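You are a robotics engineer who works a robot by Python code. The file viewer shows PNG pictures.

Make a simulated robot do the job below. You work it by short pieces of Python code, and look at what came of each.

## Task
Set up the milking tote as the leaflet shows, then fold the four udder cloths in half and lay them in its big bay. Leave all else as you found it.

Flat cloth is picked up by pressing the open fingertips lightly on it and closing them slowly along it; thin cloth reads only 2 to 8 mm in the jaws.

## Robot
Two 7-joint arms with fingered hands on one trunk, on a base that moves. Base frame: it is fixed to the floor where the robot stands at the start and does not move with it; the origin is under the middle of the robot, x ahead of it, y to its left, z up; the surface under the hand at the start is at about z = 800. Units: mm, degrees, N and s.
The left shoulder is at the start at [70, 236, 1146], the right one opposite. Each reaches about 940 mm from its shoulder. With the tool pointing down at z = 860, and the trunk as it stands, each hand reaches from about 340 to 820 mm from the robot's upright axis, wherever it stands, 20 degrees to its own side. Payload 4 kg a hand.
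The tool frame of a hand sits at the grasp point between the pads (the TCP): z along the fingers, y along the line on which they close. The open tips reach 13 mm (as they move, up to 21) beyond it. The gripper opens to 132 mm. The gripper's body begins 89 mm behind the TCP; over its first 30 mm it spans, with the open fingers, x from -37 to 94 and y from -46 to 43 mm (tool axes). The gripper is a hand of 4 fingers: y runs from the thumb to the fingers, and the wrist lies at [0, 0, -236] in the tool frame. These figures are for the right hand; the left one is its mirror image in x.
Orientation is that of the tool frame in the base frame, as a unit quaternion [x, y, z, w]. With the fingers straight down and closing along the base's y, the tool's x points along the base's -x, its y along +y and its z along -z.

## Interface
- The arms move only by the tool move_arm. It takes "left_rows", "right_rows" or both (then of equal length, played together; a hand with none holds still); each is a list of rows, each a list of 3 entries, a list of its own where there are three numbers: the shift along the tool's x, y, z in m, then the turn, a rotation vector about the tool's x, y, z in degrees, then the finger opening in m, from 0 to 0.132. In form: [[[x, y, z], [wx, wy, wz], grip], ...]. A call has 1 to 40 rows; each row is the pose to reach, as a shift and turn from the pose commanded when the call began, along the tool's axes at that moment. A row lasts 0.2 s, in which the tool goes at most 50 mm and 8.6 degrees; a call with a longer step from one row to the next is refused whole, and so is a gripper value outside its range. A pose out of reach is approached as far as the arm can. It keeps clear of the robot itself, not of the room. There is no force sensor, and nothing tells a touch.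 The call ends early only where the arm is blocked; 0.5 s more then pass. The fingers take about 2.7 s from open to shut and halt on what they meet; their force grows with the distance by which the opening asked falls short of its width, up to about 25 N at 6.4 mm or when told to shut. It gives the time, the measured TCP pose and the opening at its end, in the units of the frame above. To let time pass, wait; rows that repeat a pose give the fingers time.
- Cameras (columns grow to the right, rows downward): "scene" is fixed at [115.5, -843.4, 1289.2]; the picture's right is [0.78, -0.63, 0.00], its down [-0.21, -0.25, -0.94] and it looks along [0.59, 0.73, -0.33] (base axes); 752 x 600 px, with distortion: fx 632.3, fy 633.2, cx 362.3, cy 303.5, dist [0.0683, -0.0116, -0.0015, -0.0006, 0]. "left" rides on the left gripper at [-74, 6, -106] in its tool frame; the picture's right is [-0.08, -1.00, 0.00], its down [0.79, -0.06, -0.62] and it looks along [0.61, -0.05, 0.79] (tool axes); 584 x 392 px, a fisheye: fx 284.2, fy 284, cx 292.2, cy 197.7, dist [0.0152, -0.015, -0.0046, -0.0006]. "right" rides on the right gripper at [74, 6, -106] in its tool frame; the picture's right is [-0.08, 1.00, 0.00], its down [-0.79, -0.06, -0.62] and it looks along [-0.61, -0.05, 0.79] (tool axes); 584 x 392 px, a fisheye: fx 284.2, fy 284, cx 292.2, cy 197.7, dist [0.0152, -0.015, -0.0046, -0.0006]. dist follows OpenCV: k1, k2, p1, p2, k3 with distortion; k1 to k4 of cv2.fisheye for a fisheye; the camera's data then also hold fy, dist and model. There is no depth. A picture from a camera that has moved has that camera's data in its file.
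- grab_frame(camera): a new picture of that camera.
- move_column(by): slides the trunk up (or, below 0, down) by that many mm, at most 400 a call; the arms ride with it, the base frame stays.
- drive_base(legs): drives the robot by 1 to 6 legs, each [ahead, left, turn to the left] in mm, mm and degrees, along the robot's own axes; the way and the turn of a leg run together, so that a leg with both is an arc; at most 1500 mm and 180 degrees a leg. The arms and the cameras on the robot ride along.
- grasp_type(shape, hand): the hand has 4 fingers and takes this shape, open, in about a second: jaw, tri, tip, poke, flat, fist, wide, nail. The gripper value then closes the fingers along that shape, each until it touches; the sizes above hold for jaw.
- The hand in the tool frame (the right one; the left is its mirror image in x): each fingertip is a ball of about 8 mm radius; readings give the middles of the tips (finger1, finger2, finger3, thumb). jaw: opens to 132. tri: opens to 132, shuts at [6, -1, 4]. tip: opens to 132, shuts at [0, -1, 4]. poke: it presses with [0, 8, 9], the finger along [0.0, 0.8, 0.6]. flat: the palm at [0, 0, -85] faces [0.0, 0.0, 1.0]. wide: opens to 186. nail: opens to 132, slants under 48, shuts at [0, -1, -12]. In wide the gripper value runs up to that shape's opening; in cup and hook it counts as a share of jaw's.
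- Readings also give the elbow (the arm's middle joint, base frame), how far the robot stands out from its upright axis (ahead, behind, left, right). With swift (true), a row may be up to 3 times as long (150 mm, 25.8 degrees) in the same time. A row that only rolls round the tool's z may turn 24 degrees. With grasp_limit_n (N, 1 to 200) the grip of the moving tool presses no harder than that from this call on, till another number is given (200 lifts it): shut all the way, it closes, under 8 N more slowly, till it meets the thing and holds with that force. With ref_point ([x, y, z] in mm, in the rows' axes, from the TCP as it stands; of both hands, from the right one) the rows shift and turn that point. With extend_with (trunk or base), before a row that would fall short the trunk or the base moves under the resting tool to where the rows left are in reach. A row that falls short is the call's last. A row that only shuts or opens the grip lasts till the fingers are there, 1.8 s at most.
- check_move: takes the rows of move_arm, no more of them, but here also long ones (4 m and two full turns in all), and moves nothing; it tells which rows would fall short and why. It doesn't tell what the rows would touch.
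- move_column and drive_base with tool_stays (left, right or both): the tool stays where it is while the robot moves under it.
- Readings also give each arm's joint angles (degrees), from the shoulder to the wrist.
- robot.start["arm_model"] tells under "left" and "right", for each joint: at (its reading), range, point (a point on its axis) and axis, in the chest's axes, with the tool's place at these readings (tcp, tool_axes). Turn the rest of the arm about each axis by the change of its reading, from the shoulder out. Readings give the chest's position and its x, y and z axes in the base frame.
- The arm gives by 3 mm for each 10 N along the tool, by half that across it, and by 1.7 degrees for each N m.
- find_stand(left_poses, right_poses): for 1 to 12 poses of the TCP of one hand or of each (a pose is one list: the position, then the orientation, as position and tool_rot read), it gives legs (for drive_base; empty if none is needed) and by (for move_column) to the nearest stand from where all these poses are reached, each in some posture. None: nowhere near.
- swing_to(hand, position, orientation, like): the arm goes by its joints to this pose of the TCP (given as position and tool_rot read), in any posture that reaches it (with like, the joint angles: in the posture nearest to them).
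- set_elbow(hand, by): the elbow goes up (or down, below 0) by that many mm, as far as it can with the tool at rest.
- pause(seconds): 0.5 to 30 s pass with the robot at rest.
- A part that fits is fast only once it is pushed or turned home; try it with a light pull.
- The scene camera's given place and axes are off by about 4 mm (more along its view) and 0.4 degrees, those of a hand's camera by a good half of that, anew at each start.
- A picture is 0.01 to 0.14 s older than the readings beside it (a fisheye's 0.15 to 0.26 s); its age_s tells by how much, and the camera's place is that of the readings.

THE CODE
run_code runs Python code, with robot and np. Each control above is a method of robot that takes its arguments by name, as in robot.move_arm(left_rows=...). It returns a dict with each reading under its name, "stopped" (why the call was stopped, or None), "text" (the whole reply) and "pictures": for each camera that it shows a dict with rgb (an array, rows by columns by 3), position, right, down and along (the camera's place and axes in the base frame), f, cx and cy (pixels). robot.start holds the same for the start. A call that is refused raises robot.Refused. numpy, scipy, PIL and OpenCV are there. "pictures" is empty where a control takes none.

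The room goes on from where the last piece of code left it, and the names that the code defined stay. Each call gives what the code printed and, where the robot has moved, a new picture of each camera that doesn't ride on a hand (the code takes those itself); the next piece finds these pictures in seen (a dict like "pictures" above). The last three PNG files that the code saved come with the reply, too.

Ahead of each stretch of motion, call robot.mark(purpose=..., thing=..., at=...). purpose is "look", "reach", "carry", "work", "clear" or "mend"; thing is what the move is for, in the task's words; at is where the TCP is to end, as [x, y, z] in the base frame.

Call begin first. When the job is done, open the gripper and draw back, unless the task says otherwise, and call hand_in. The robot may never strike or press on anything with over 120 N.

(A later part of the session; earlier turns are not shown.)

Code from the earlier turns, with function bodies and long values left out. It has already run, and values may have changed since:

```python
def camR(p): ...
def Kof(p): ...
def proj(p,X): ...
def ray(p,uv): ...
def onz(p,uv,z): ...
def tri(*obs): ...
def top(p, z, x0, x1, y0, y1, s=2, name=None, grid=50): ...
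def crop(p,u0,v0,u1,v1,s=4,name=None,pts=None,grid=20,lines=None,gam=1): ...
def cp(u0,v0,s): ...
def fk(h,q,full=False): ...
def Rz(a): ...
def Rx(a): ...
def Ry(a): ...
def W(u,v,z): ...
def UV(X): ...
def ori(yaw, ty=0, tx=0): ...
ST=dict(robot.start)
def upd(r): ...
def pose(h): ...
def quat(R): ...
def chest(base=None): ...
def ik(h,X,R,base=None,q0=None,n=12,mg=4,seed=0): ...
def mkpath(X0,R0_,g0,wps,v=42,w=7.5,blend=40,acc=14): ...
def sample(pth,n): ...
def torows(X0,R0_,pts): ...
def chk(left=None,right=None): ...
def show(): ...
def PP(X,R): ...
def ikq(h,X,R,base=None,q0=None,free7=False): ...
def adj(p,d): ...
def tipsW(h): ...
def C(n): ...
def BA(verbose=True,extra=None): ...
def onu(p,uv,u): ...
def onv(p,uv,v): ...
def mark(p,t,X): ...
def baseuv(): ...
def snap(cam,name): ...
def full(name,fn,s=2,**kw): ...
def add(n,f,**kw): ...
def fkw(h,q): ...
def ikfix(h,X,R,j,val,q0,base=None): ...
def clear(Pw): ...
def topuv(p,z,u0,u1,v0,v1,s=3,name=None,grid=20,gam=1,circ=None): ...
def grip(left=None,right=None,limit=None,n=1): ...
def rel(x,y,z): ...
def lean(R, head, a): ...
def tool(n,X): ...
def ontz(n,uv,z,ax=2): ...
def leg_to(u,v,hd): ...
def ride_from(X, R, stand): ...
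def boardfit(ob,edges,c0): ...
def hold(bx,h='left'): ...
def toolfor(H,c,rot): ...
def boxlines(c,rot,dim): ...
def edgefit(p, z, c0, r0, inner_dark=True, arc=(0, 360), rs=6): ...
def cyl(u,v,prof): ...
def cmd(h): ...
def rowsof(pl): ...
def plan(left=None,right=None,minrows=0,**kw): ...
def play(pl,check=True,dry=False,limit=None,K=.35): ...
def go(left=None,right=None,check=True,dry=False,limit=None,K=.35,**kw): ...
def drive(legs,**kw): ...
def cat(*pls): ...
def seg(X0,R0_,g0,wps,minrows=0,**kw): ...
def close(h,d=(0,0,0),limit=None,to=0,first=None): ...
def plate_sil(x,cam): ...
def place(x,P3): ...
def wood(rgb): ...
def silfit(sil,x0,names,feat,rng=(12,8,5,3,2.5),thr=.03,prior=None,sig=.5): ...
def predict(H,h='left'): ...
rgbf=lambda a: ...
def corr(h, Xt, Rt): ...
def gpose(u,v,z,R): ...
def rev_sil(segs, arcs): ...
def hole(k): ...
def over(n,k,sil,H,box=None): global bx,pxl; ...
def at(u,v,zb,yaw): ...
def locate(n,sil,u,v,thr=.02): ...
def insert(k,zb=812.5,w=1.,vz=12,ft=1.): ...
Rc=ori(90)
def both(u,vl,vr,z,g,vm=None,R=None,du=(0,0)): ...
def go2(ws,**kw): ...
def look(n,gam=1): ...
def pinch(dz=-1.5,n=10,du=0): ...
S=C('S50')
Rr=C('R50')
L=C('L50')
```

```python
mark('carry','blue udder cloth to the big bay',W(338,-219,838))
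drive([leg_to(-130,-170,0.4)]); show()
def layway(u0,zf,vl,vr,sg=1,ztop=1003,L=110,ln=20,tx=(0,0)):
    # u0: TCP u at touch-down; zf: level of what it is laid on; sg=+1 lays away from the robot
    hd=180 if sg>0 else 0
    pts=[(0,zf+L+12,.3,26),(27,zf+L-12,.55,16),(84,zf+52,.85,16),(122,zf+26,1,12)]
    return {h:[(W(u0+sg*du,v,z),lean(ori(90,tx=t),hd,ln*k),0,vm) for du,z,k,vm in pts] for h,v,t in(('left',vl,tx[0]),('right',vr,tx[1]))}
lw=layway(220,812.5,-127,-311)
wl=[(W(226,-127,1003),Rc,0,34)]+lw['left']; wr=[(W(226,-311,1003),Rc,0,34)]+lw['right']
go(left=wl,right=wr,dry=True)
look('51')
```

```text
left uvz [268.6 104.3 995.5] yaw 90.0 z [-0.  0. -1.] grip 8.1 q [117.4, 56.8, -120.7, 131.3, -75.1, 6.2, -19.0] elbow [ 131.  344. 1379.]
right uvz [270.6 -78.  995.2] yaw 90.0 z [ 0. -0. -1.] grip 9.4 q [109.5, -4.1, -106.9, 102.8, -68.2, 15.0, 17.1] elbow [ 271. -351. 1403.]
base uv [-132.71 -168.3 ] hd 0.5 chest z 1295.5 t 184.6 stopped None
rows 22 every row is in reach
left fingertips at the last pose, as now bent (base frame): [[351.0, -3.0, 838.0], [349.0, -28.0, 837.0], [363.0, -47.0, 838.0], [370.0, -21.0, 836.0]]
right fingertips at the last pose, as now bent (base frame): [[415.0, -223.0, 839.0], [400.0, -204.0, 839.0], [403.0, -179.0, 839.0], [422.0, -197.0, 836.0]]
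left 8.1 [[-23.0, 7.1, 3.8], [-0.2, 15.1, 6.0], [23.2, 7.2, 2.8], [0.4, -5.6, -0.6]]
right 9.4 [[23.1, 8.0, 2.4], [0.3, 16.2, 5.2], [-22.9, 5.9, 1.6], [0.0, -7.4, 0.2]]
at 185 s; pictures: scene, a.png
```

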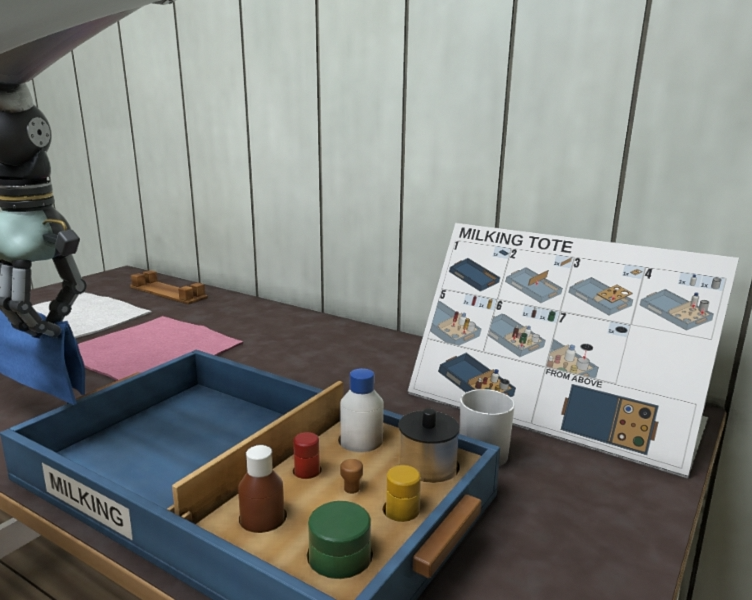

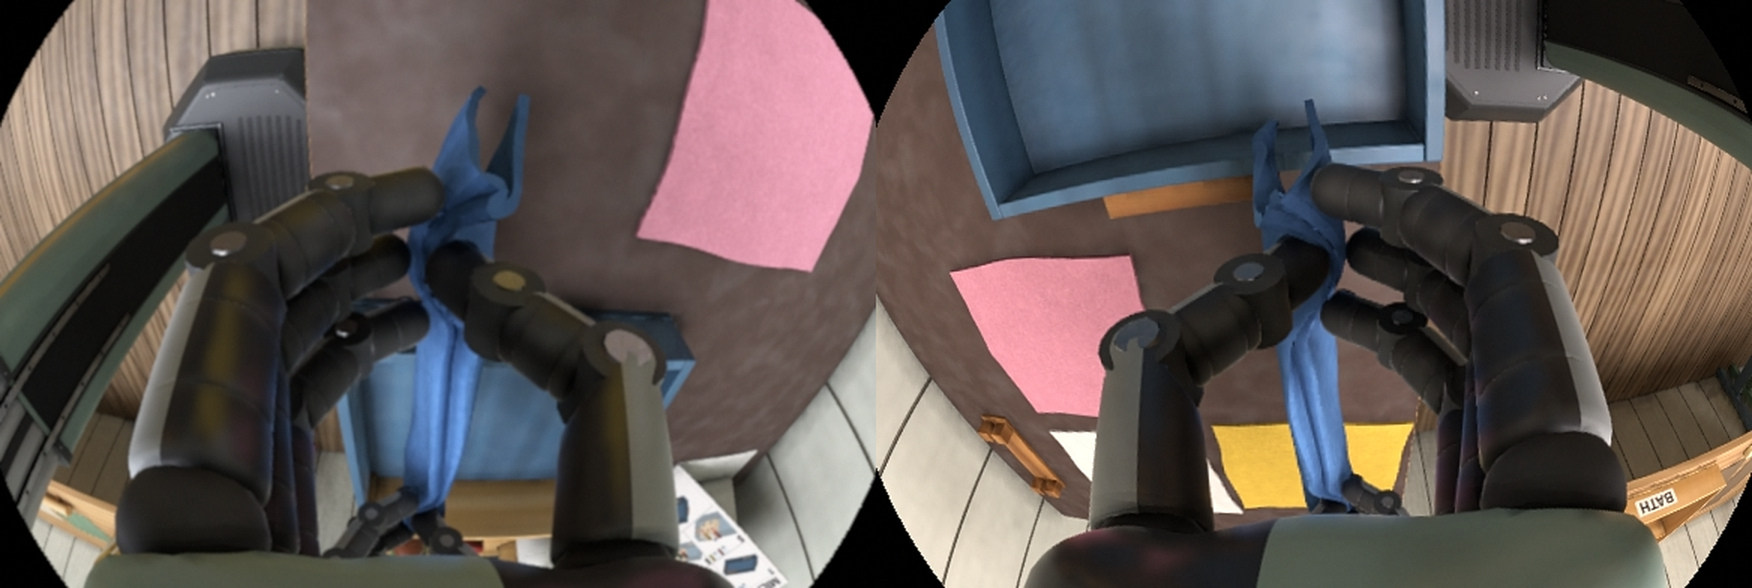

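```python
Rr=C('R51')
print(UV(onz(Rr,(80,145),870.5)).round(1),UV(onz(Rr,(378,107),870.5)).round(1))
lw=layway(224,812.5,-127,-311)
wl=[(W(232,-127,1003),Rc,0,34)]+lw['left'][:1]; wr=[(W(232,-310,1003),Rc,0,34)]+lw['right'][:1]
go(left=wl,right=wr)
show(); look('52')
crop(C('S52'),20,250,320,560,3,'b.png')
```

```text
[508.6 -58.3 870.5] [198.1 -60.6 870.5]
left rows 12 err [ 1.3 -2.1  0. ] [ 0.29 -0.06 -0.08] stopped None
right rows 12 err [-0.8  0.1  0.7] [-0.24  0.1   0.27] stopped None
left uvz [ 225.3 -129.1  934.5] yaw 90.0 z [-0.1   0.01 -0.99] grip 8.1 q [102.1, 15.3, -112.4, 121.4, -66.6, 6.0, 13.6] elbow [ 273.  130. 1355.]
right uvz [ 223.2 -310.9  935.2] yaw 90.2 z [-0.11 -0.01 -0.99] grip 9.4 q [105.5, 32.7, -118.6, 130.6, -66.2, 3.3, 4.2] elbow [ 242. -569. 1360.]
base uv [-132.63 -168.01] hd 0.5 chest z 1295.6 t 188.3 stopped None
left 8.1 [[-23.0, 7.1, 3.8], [-0.2, 15.1, 6.0], [23.2, 7.2, 2.8], [0.4, -5.6, -0.6]]
right 9.4 [[23.1, 8.0, 2.4], [0.3, 16.2, 5.2], [-22.9, 5.9, 1.6], [-1.1, -6.6, -0.3]]
at 188 s; pictures: scene, a.png, b.png
```

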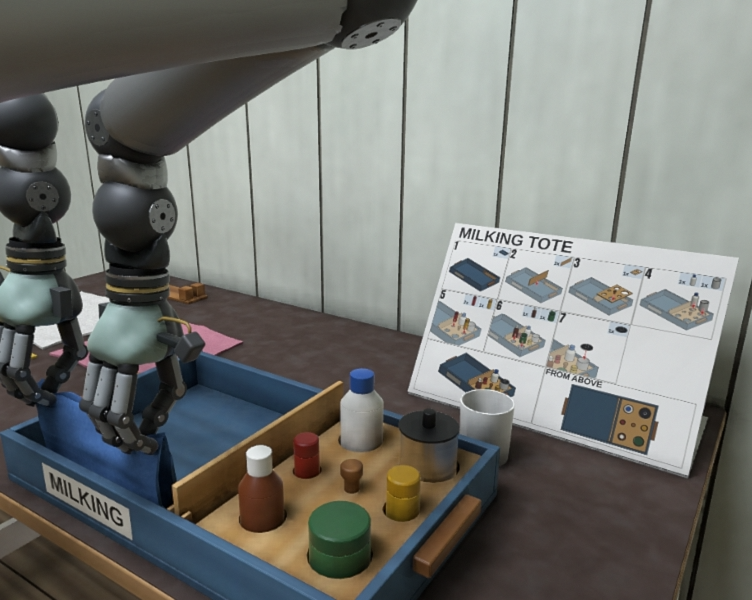

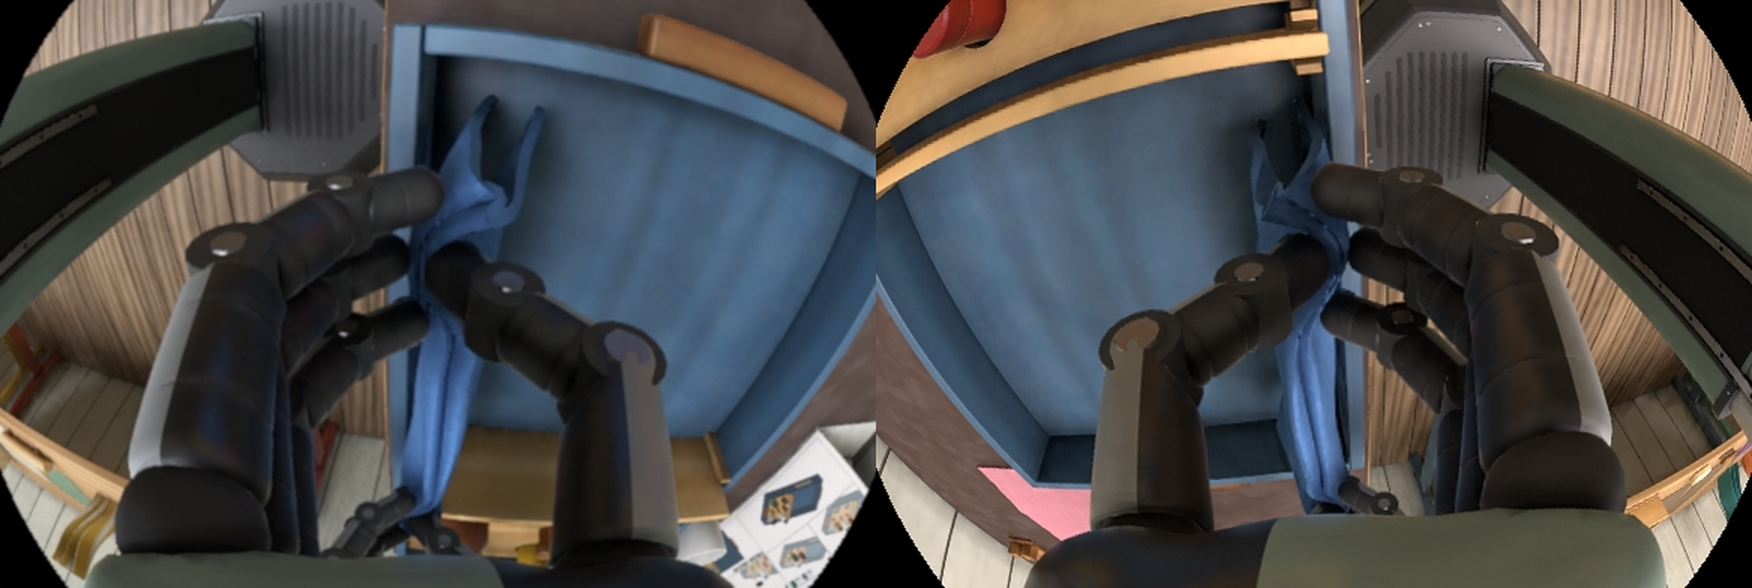

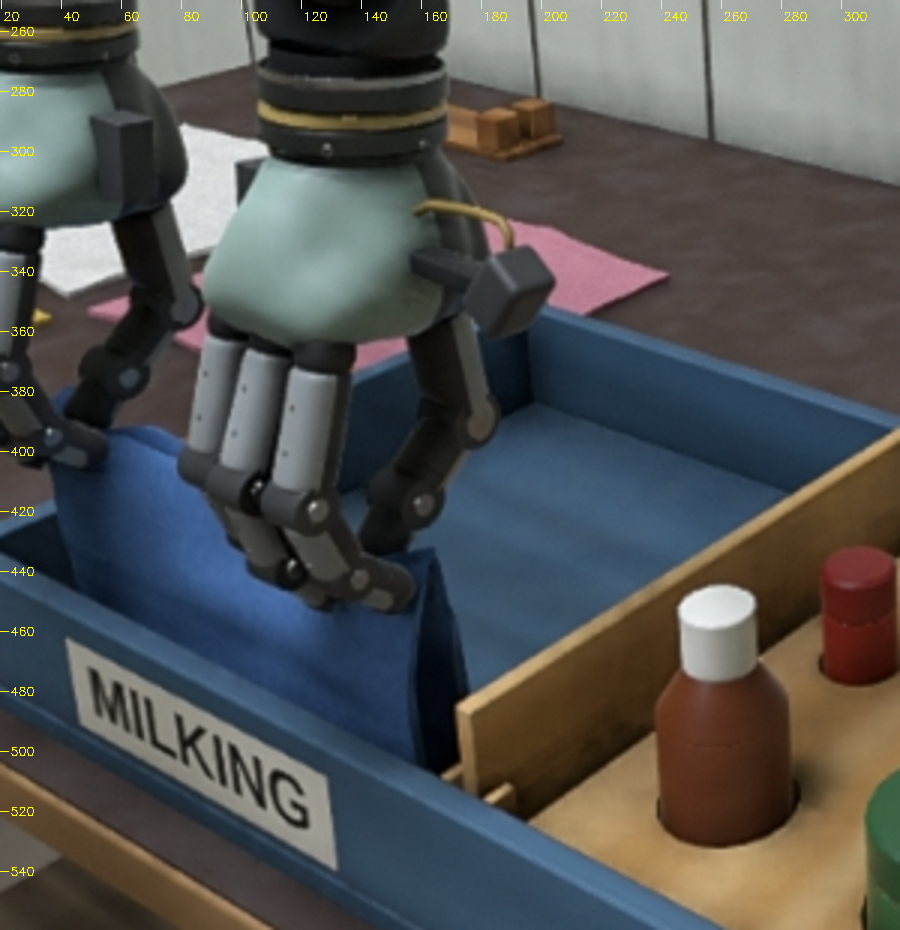

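```python
lw=layway(224,812.5,-127,-310)
go(left=lw['left'][1:],right=lw['right'][1:],blend=24)
show(); look('53',gam=.8)
crop(C('S53'),20,250,320,560,3,'b.png',gam=.8)
```

```text
left rows 12 err [ 0.2 -0.4  0. ] [-0.2  -0.05  0.11] stopped None
right rows 12 err [0.6 0.1 1. ] [0.1  0.31 0.06] stopped None
left uvz [ 346.2 -127.4  838.5] yaw 90.0 z [-0.34 -0.   -0.94] grip 8.1 q [91.0, 4.3, -124.2, 74.4, -63.6, 28.4, -19.8] elbow [ 287.   68. 1284.]
right uvz [ 346.6 -309.9  839.5] yaw 90.1 z [-0.35  0.   -0.94] grip 7.9 q [93.2, 17.8, -126.6, 82.8, -63.7, 25.5, -26.0] elbow [ 280. -483. 1298.]
base uv [-132.63 -168.01] hd 0.5 chest z 1294.8 t 191.7 stopped None
left 8.1 [[-23.8, 7.7, 2.2], [0.1, 15.6, 6.0], [23.2, 7.2, 2.8], [-0.5, -5.0, 0.4]]
right 7.9 [[23.3, 6.3, 3.0], [-0.3, 16.0, 5.7], [-22.9, 5.5, 3.3], [-1.1, -6.6, -0.3]]
at 192 s; pictures: scene, a.png, b.png
```

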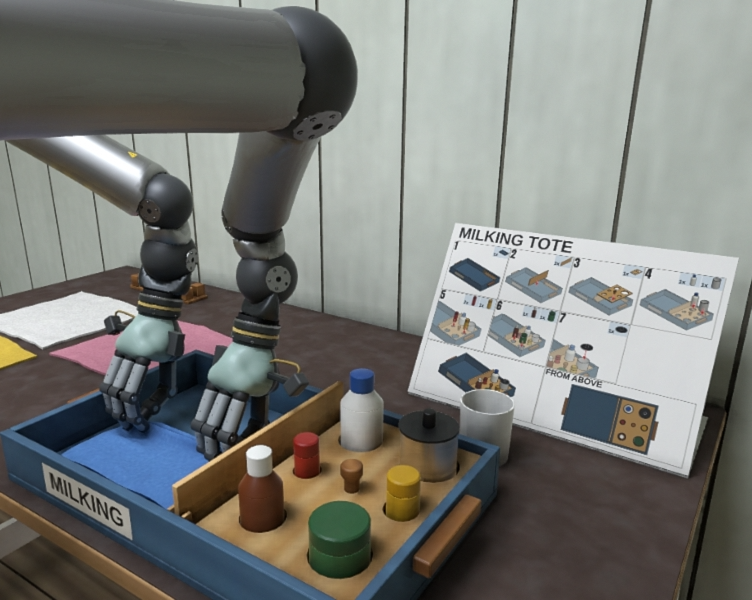

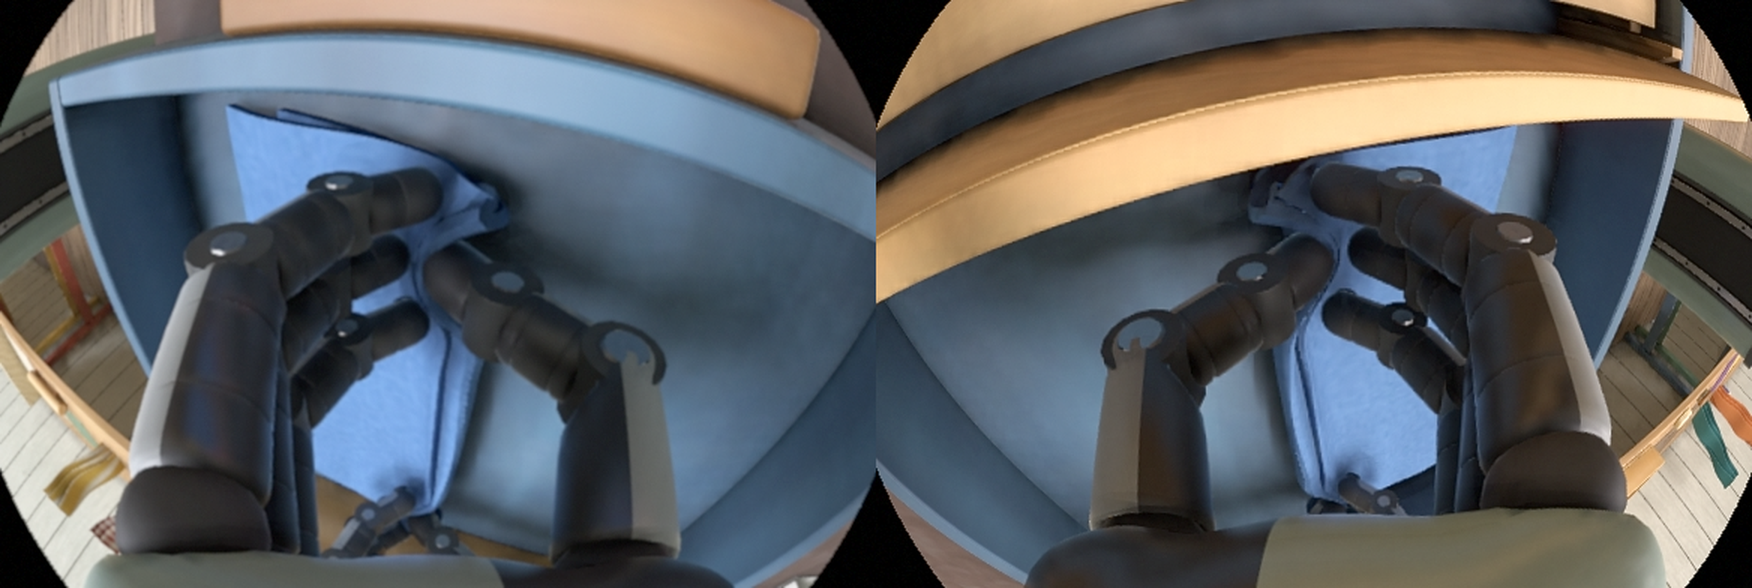

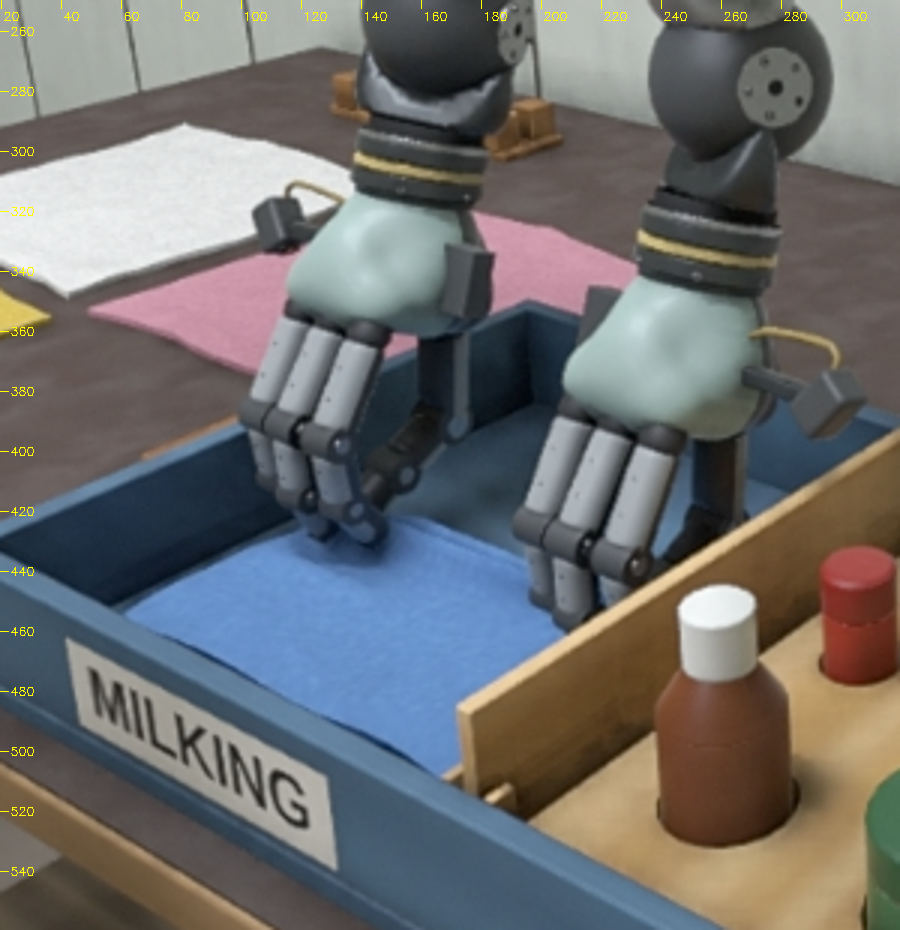

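```python
L=C('L53');Rr=C('R53')
crop(L,130,50,360,180,5,'a.png',gam=.8)
topuv(L,818,200,400,-260,-60,4,'b.png',gam=.8)
for nm,px,z in [('up',(152.5,70),820),('low',(186,73),816)]: print(nm,UV(onz(L,px,z)).round(1))
print(UV(onz(Rr,(424,85),820)).round(1),UV(onz(Rr,(414,135),820)).round(1))
```

```text
up [252.5 -90.6 820. ]
low [274.7 -92.5 816. ]
[ 254.2 -336.3  820. ] [ 257.5 -303.   820. ]
at 192 s; pictures: a.png, b.png
```

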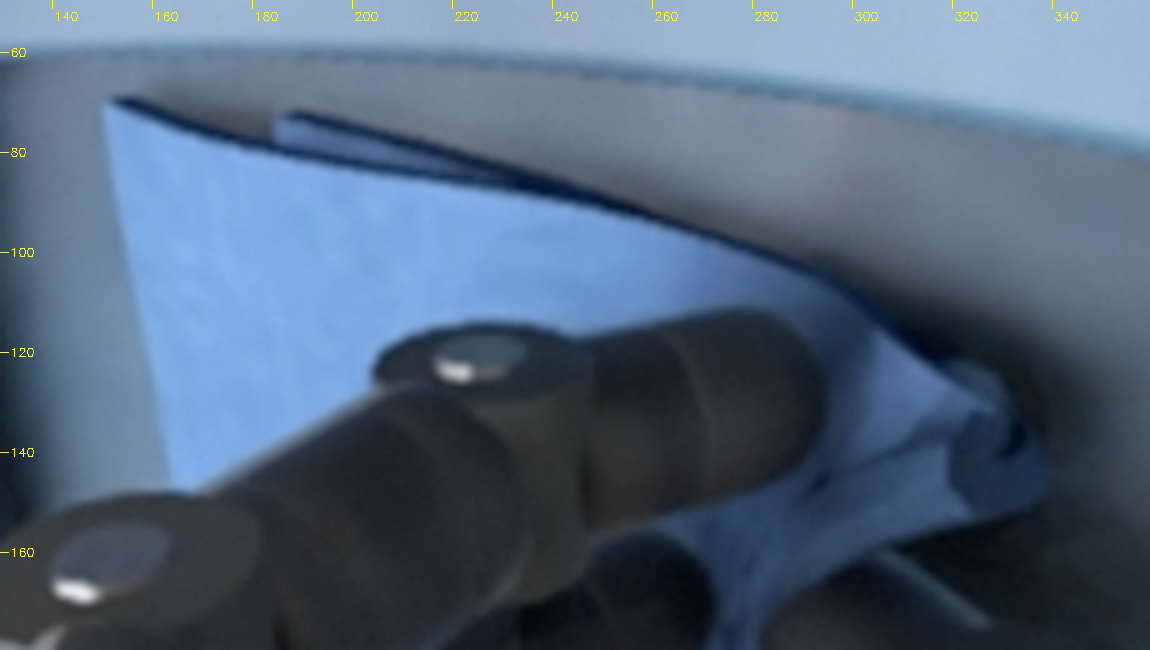

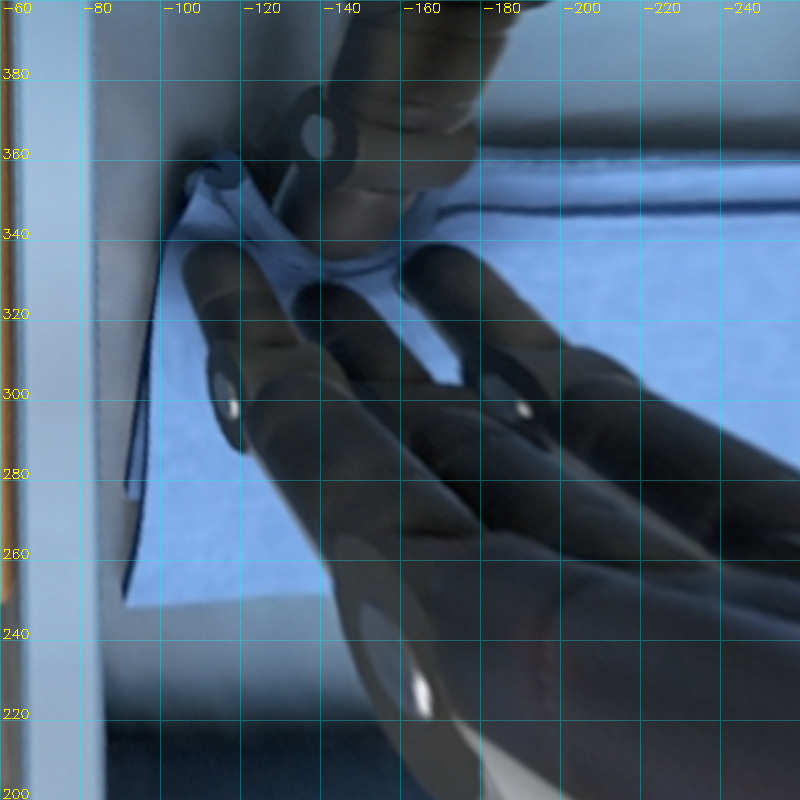

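```python
def wp2(pts,vl=-127,vr=-310,tx=(0,0)):
    # pts: (u,z,lean toward the robot,grip,vmax)
    return {h:[(W(u,v,z),lean(ori(90,tx=t),180,ln),g,vm) for u,z,ln,g,vm in pts] for h,v,t in(('left',vl,tx[0]),('right',vr,tx[1]))}
w=wp2([(360,900,12,0,26),(410,945,4,0,30),(462,940,0,0,26)])
w2=wp2([(446,912,-7,0,16),(408,868,-16,0,16),(382,838,-22,0,12)])
for h in w:
    for X,R,g,vm in w[h]+w2[h]:
        e,q,m=ikq(h,X,R,q0=ST[h+'_joint angles']); print(h,UV(X).round(),round(e,1),round(m),q.round())
go(left=w['left']+w2['left'],right=w['right']+w2['right'],dry=True,blend=24)
```

```text
left [ 360. -127.  900.] 0.0 23 [ 101.    8. -124.   86.  -61.   25.  -12.]
left [ 410. -127.  945.] 0.0 23 [ 107.    8. -123.   86.  -61.   23.  -13.]
left [ 462. -127.  940.] 0.0 22 [ 104.    5. -124.   75.  -62.   21.  -19.]
left [ 446. -127.  912.] 0.0 24 [ 101.    9. -121.   86.  -60.    6.  -13.]
left [ 408. -127.  868.] 0.0 25 [  95.   13. -120.   98.  -59.  -15.   -6.]
left [ 382. -127.  838.] 0.0 25 [  90.   12. -122.  104.  -59.  -29.   -1.]
right [ 360. -310.  900.] 0.0 21 [ 102.   22. -125.   94.  -63.   21.  -20.]
right [ 410. -310.  945.] 0.0 21 [ 108.   22. -125.   93.  -63.   19.  -20.]
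right [ 462. -310.  940.] 0.0 22 [ 105.   19. -124.   84.  -62.   17.  -25.]
right [ 446. -310.  912.] 0.0 24 [ 102.   24. -122.   94.  -60.    3.  -21.]
right [ 408. -310.  868.] 0.0 25 [  94.   29. -119.  106.  -59.  -19.  -16.]
right [ 382. -310.  838.] 0.0 27 [  87.   32. -118.  111.  -57.  -34.  -15.]
rows 18 every row is in reach
left fingertips at the last pose, as now bent (base frame): [[389.0, 9.0, 832.0], [390.0, -15.0, 826.0], [403.0, -35.0, 832.0], [407.0, -10.0, 839.0]]
right fingertips at the last pose, as now bent (base frame): [[456.0, -210.0, 833.0], [442.0, -190.0, 826.0], [443.0, -166.0, 833.0], [459.0, -185.0, 840.0]]
at 192 s; pictures: scene
```

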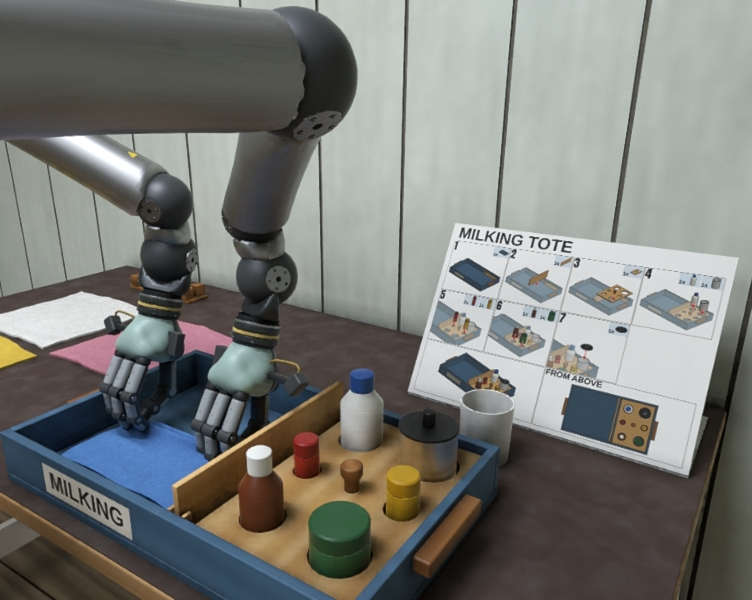

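```python
mark('mend','blue udder cloth: lay it the other way so that its edges meet',W(382,-219,840))
go(left=w['left'],right=w['right'],blend=40)
look('54',gam=.8)
crop(C('S54'),80,250,380,560,3,'b.png',gam=.8)
```

```text
left rows 9 err [ 1.2  0.1 -0.7] [ 0.12  0.23 -0.18] stopped None
right rows 9 err [ 0.6 -0.4  0.3] [-0.16  0.02  0.07] stopped None
left 7.4 [[-22.8, 7.4, 2.9], [-0.3, 14.8, 5.8], [23.2, 7.2, 2.8], [-0.4, -6.0, 0.2]]
right 6.1 [[23.1, 4.5, 2.9], [-0.3, 16.0, 5.7], [-22.9, 5.5, 3.3], [-0.3, -6.9, 0.8]]
at 194 s; pictures: scene, a.png, b.png
```

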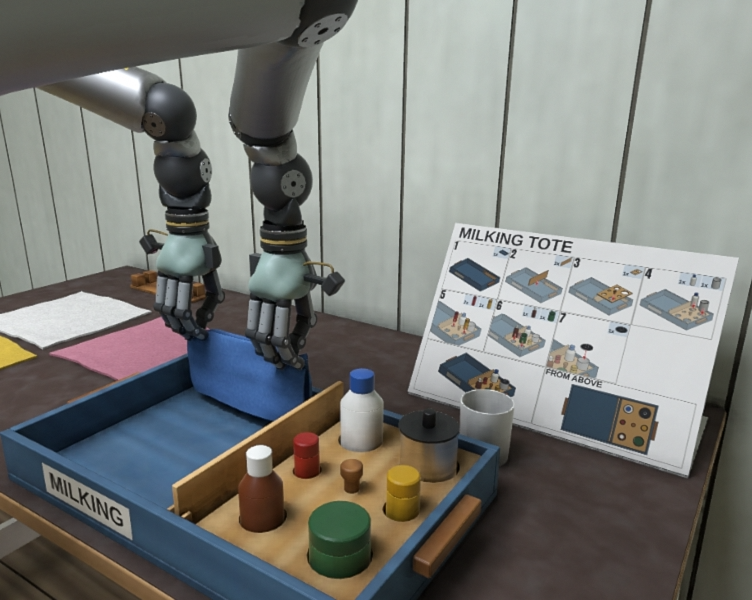

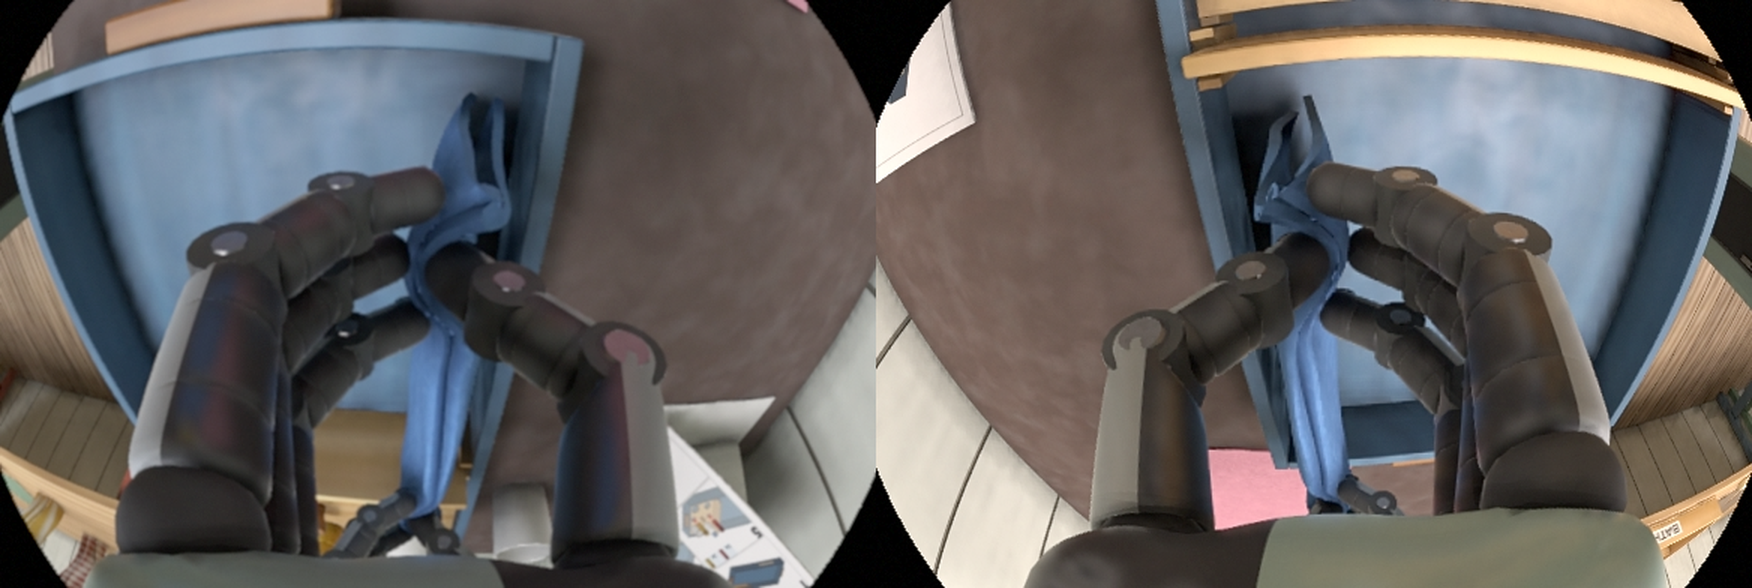

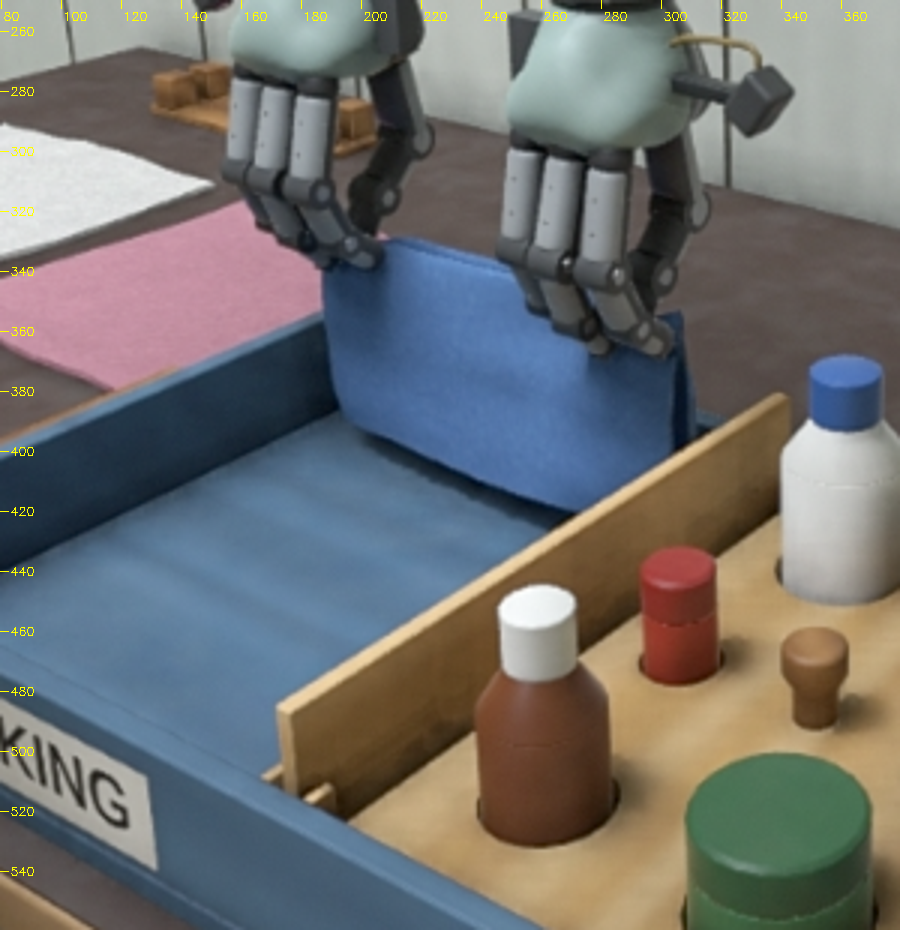

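```python
S=C('S54');L=C('L54');Rr=C('R54')
for z in (825,832,840):
    print(z,[UV(onz(S,p,z)).round() for p in [(196,391.5),(220,401.5),(245,412.5),(270,420.5)]],[UV(onz(L,p,z)).round() for p in [(314,63),(332,66)]],[UV(onz(Rr,p,z)).round() for p in [(287.5,64),(277,74)]])
```

```text
825 [array([ 467., -107.,  825.]), array([ 465., -163.,  825.]), array([ 462., -220.,  825.]), array([ 466., -267.,  825.])] [array([476., -96., 825.]), array([490., -97., 825.])] [array([ 464., -338.,  825.]), array([ 473., -330.,  825.])]
832 [array([ 458., -118.,  832.]), array([ 456., -174.,  832.]), array([ 453., -229.,  832.]), array([ 456., -275.,  832.])] [array([475., -95., 832.]), array([489., -96., 832.])] [array([ 464., -339.,  832.]), array([ 473., -332.,  832.])]
840 [array([ 448., -131.,  840.]), array([ 446., -185.,  840.]), array([ 443., -240.,  840.]), array([ 446., -285.,  840.])] [array([475., -93., 840.]), array([488., -94., 840.])] [array([ 464., -341.,  840.]), array([ 472., -334.,  840.])]
at 194 s; pictures: none, as the robot has not moved
```

```python
w2=wp2([(471,931,0,0,14),(452,910,-7,0,16),(410,867,-16,0,16),(379,840,-22,0,12)])
go(left=w2['left'],right=w2['right'],blend=16)
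look('55',gam=.8)
crop(C('S55'),80,250,380,560,3,'b.png',gam=.8)
topuv(C('L55'),818,320,520,-260,-60,4,'c.png',gam=.8)
```

```text
left rows 12 err [-0.9  1.   1.3] [-0.26  0.11  0.17] stopped None
right rows 12 err [-1.1  1.3  0.5] [ 0.03  0.16 -0.03] stopped None
left 6.2 [[-22.7, 6.0, 3.7], [-0.3, 14.8, 5.8], [23.0, 6.9, 2.8], [-0.1, -7.4, 1.8]]
right 4.5 [[22.8, 4.5, 3.0], [-0.5, 15.2, 5.7], [-23.3, 4.7, 3.6], [-0.7, -6.7, 1.6]]
at 198 s; pictures: scene, a.png, b.png, c.png
```

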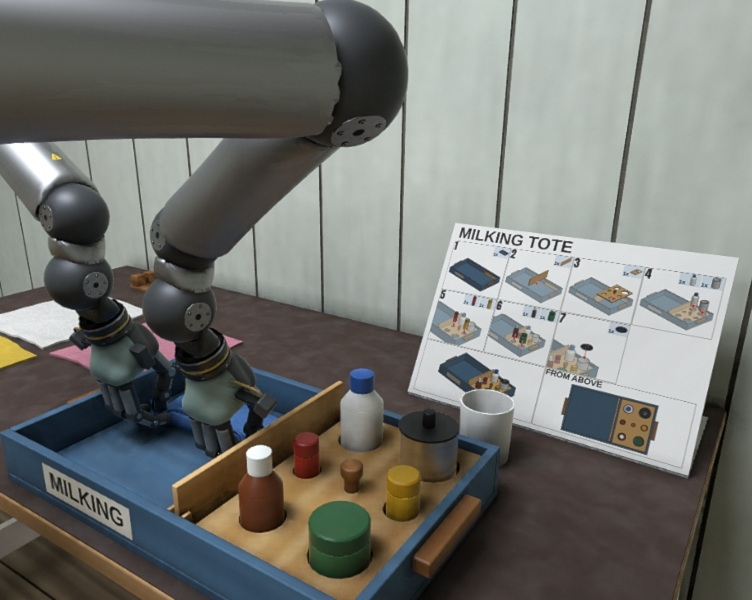

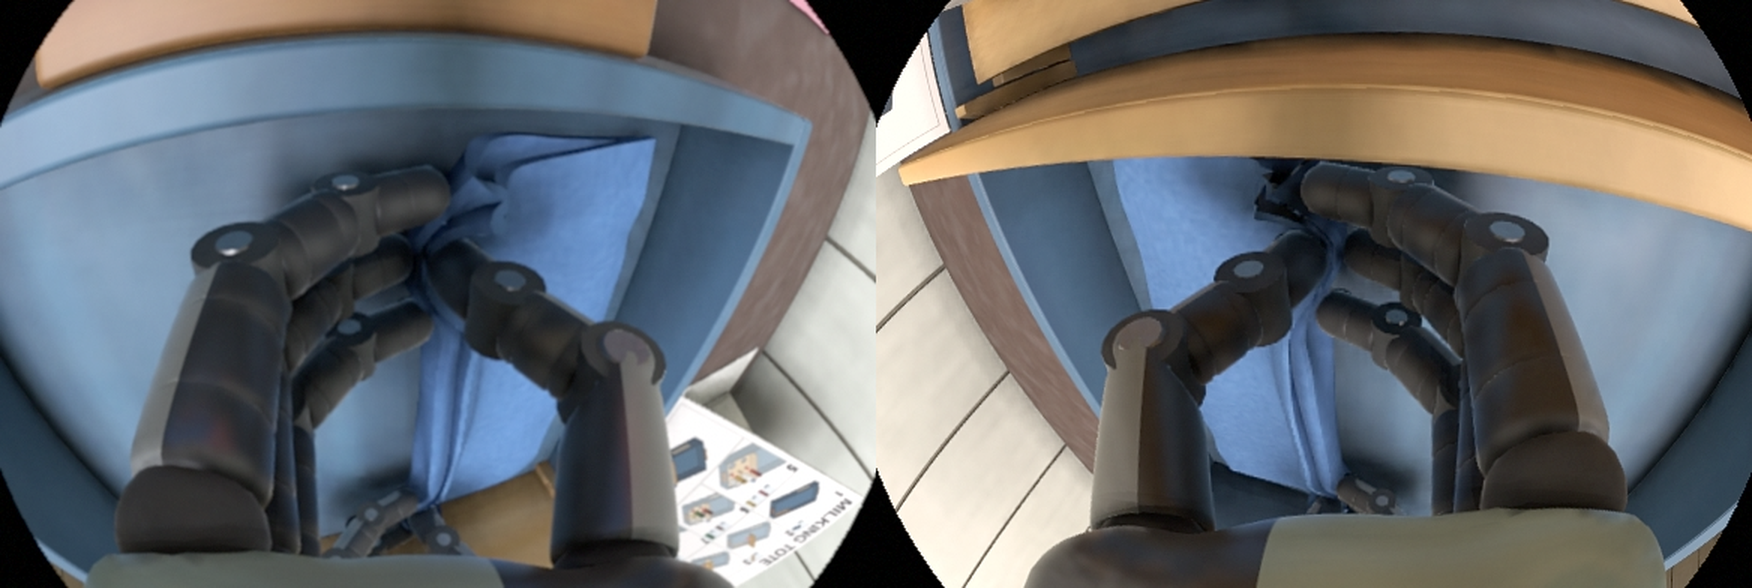

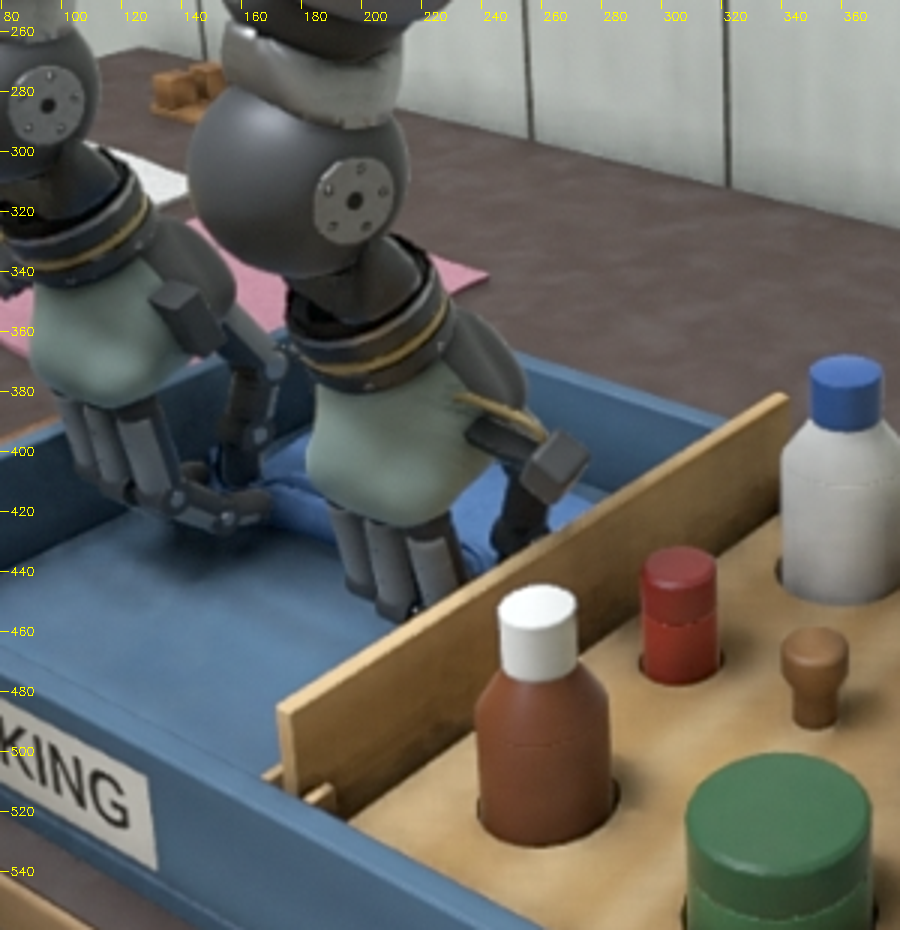

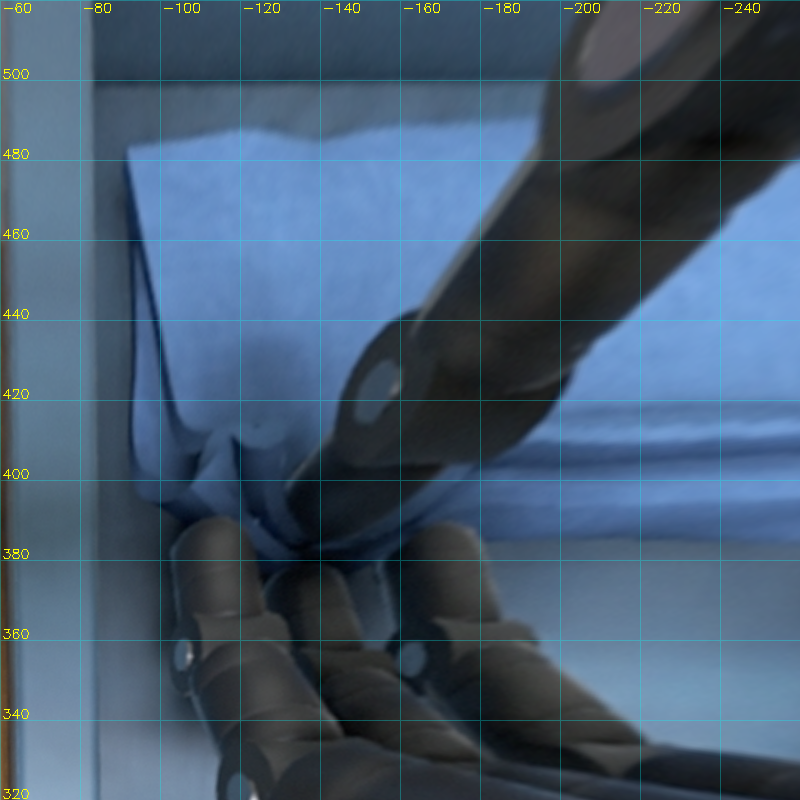

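```python
mark('clear','blue udder cloth',W(362,-219,900))
w3=wp2([(374,840,-19,24,4),(364,843,-12,56,6),(360,900,-3,56,20)])
go(left=w3['left'],right=w3['right'],blend=10)
look('56',gam=.8)
crop(C('S56'),80,250,380,560,3,'b.png',gam=.8)
topuv(C('L56'),820,320,520,-300,-60,4,'c.png',gam=.8)
```

```text
left rows 15 err [-0.   1.9  0.5] [-0.22 -0.16  0.07] stopped None
right rows 15 err [-0.1  1.3 -1.5] [ 0.1  -0.21  0.08] stopped None
left 53.4 [[-23.1, 34.9, 5.1], [0.3, 34.8, 4.6], [22.7, 34.8, 5.8], [0.6, -37.1, 4.1]]
right 53.6 [[23.1, 34.4, 5.6], [-0.1, 35.6, 4.1], [-22.9, 36.2, 5.8], [0.6, -37.2, 3.8]]
at 203 s; pictures: scene, a.png, b.png, c.png
```

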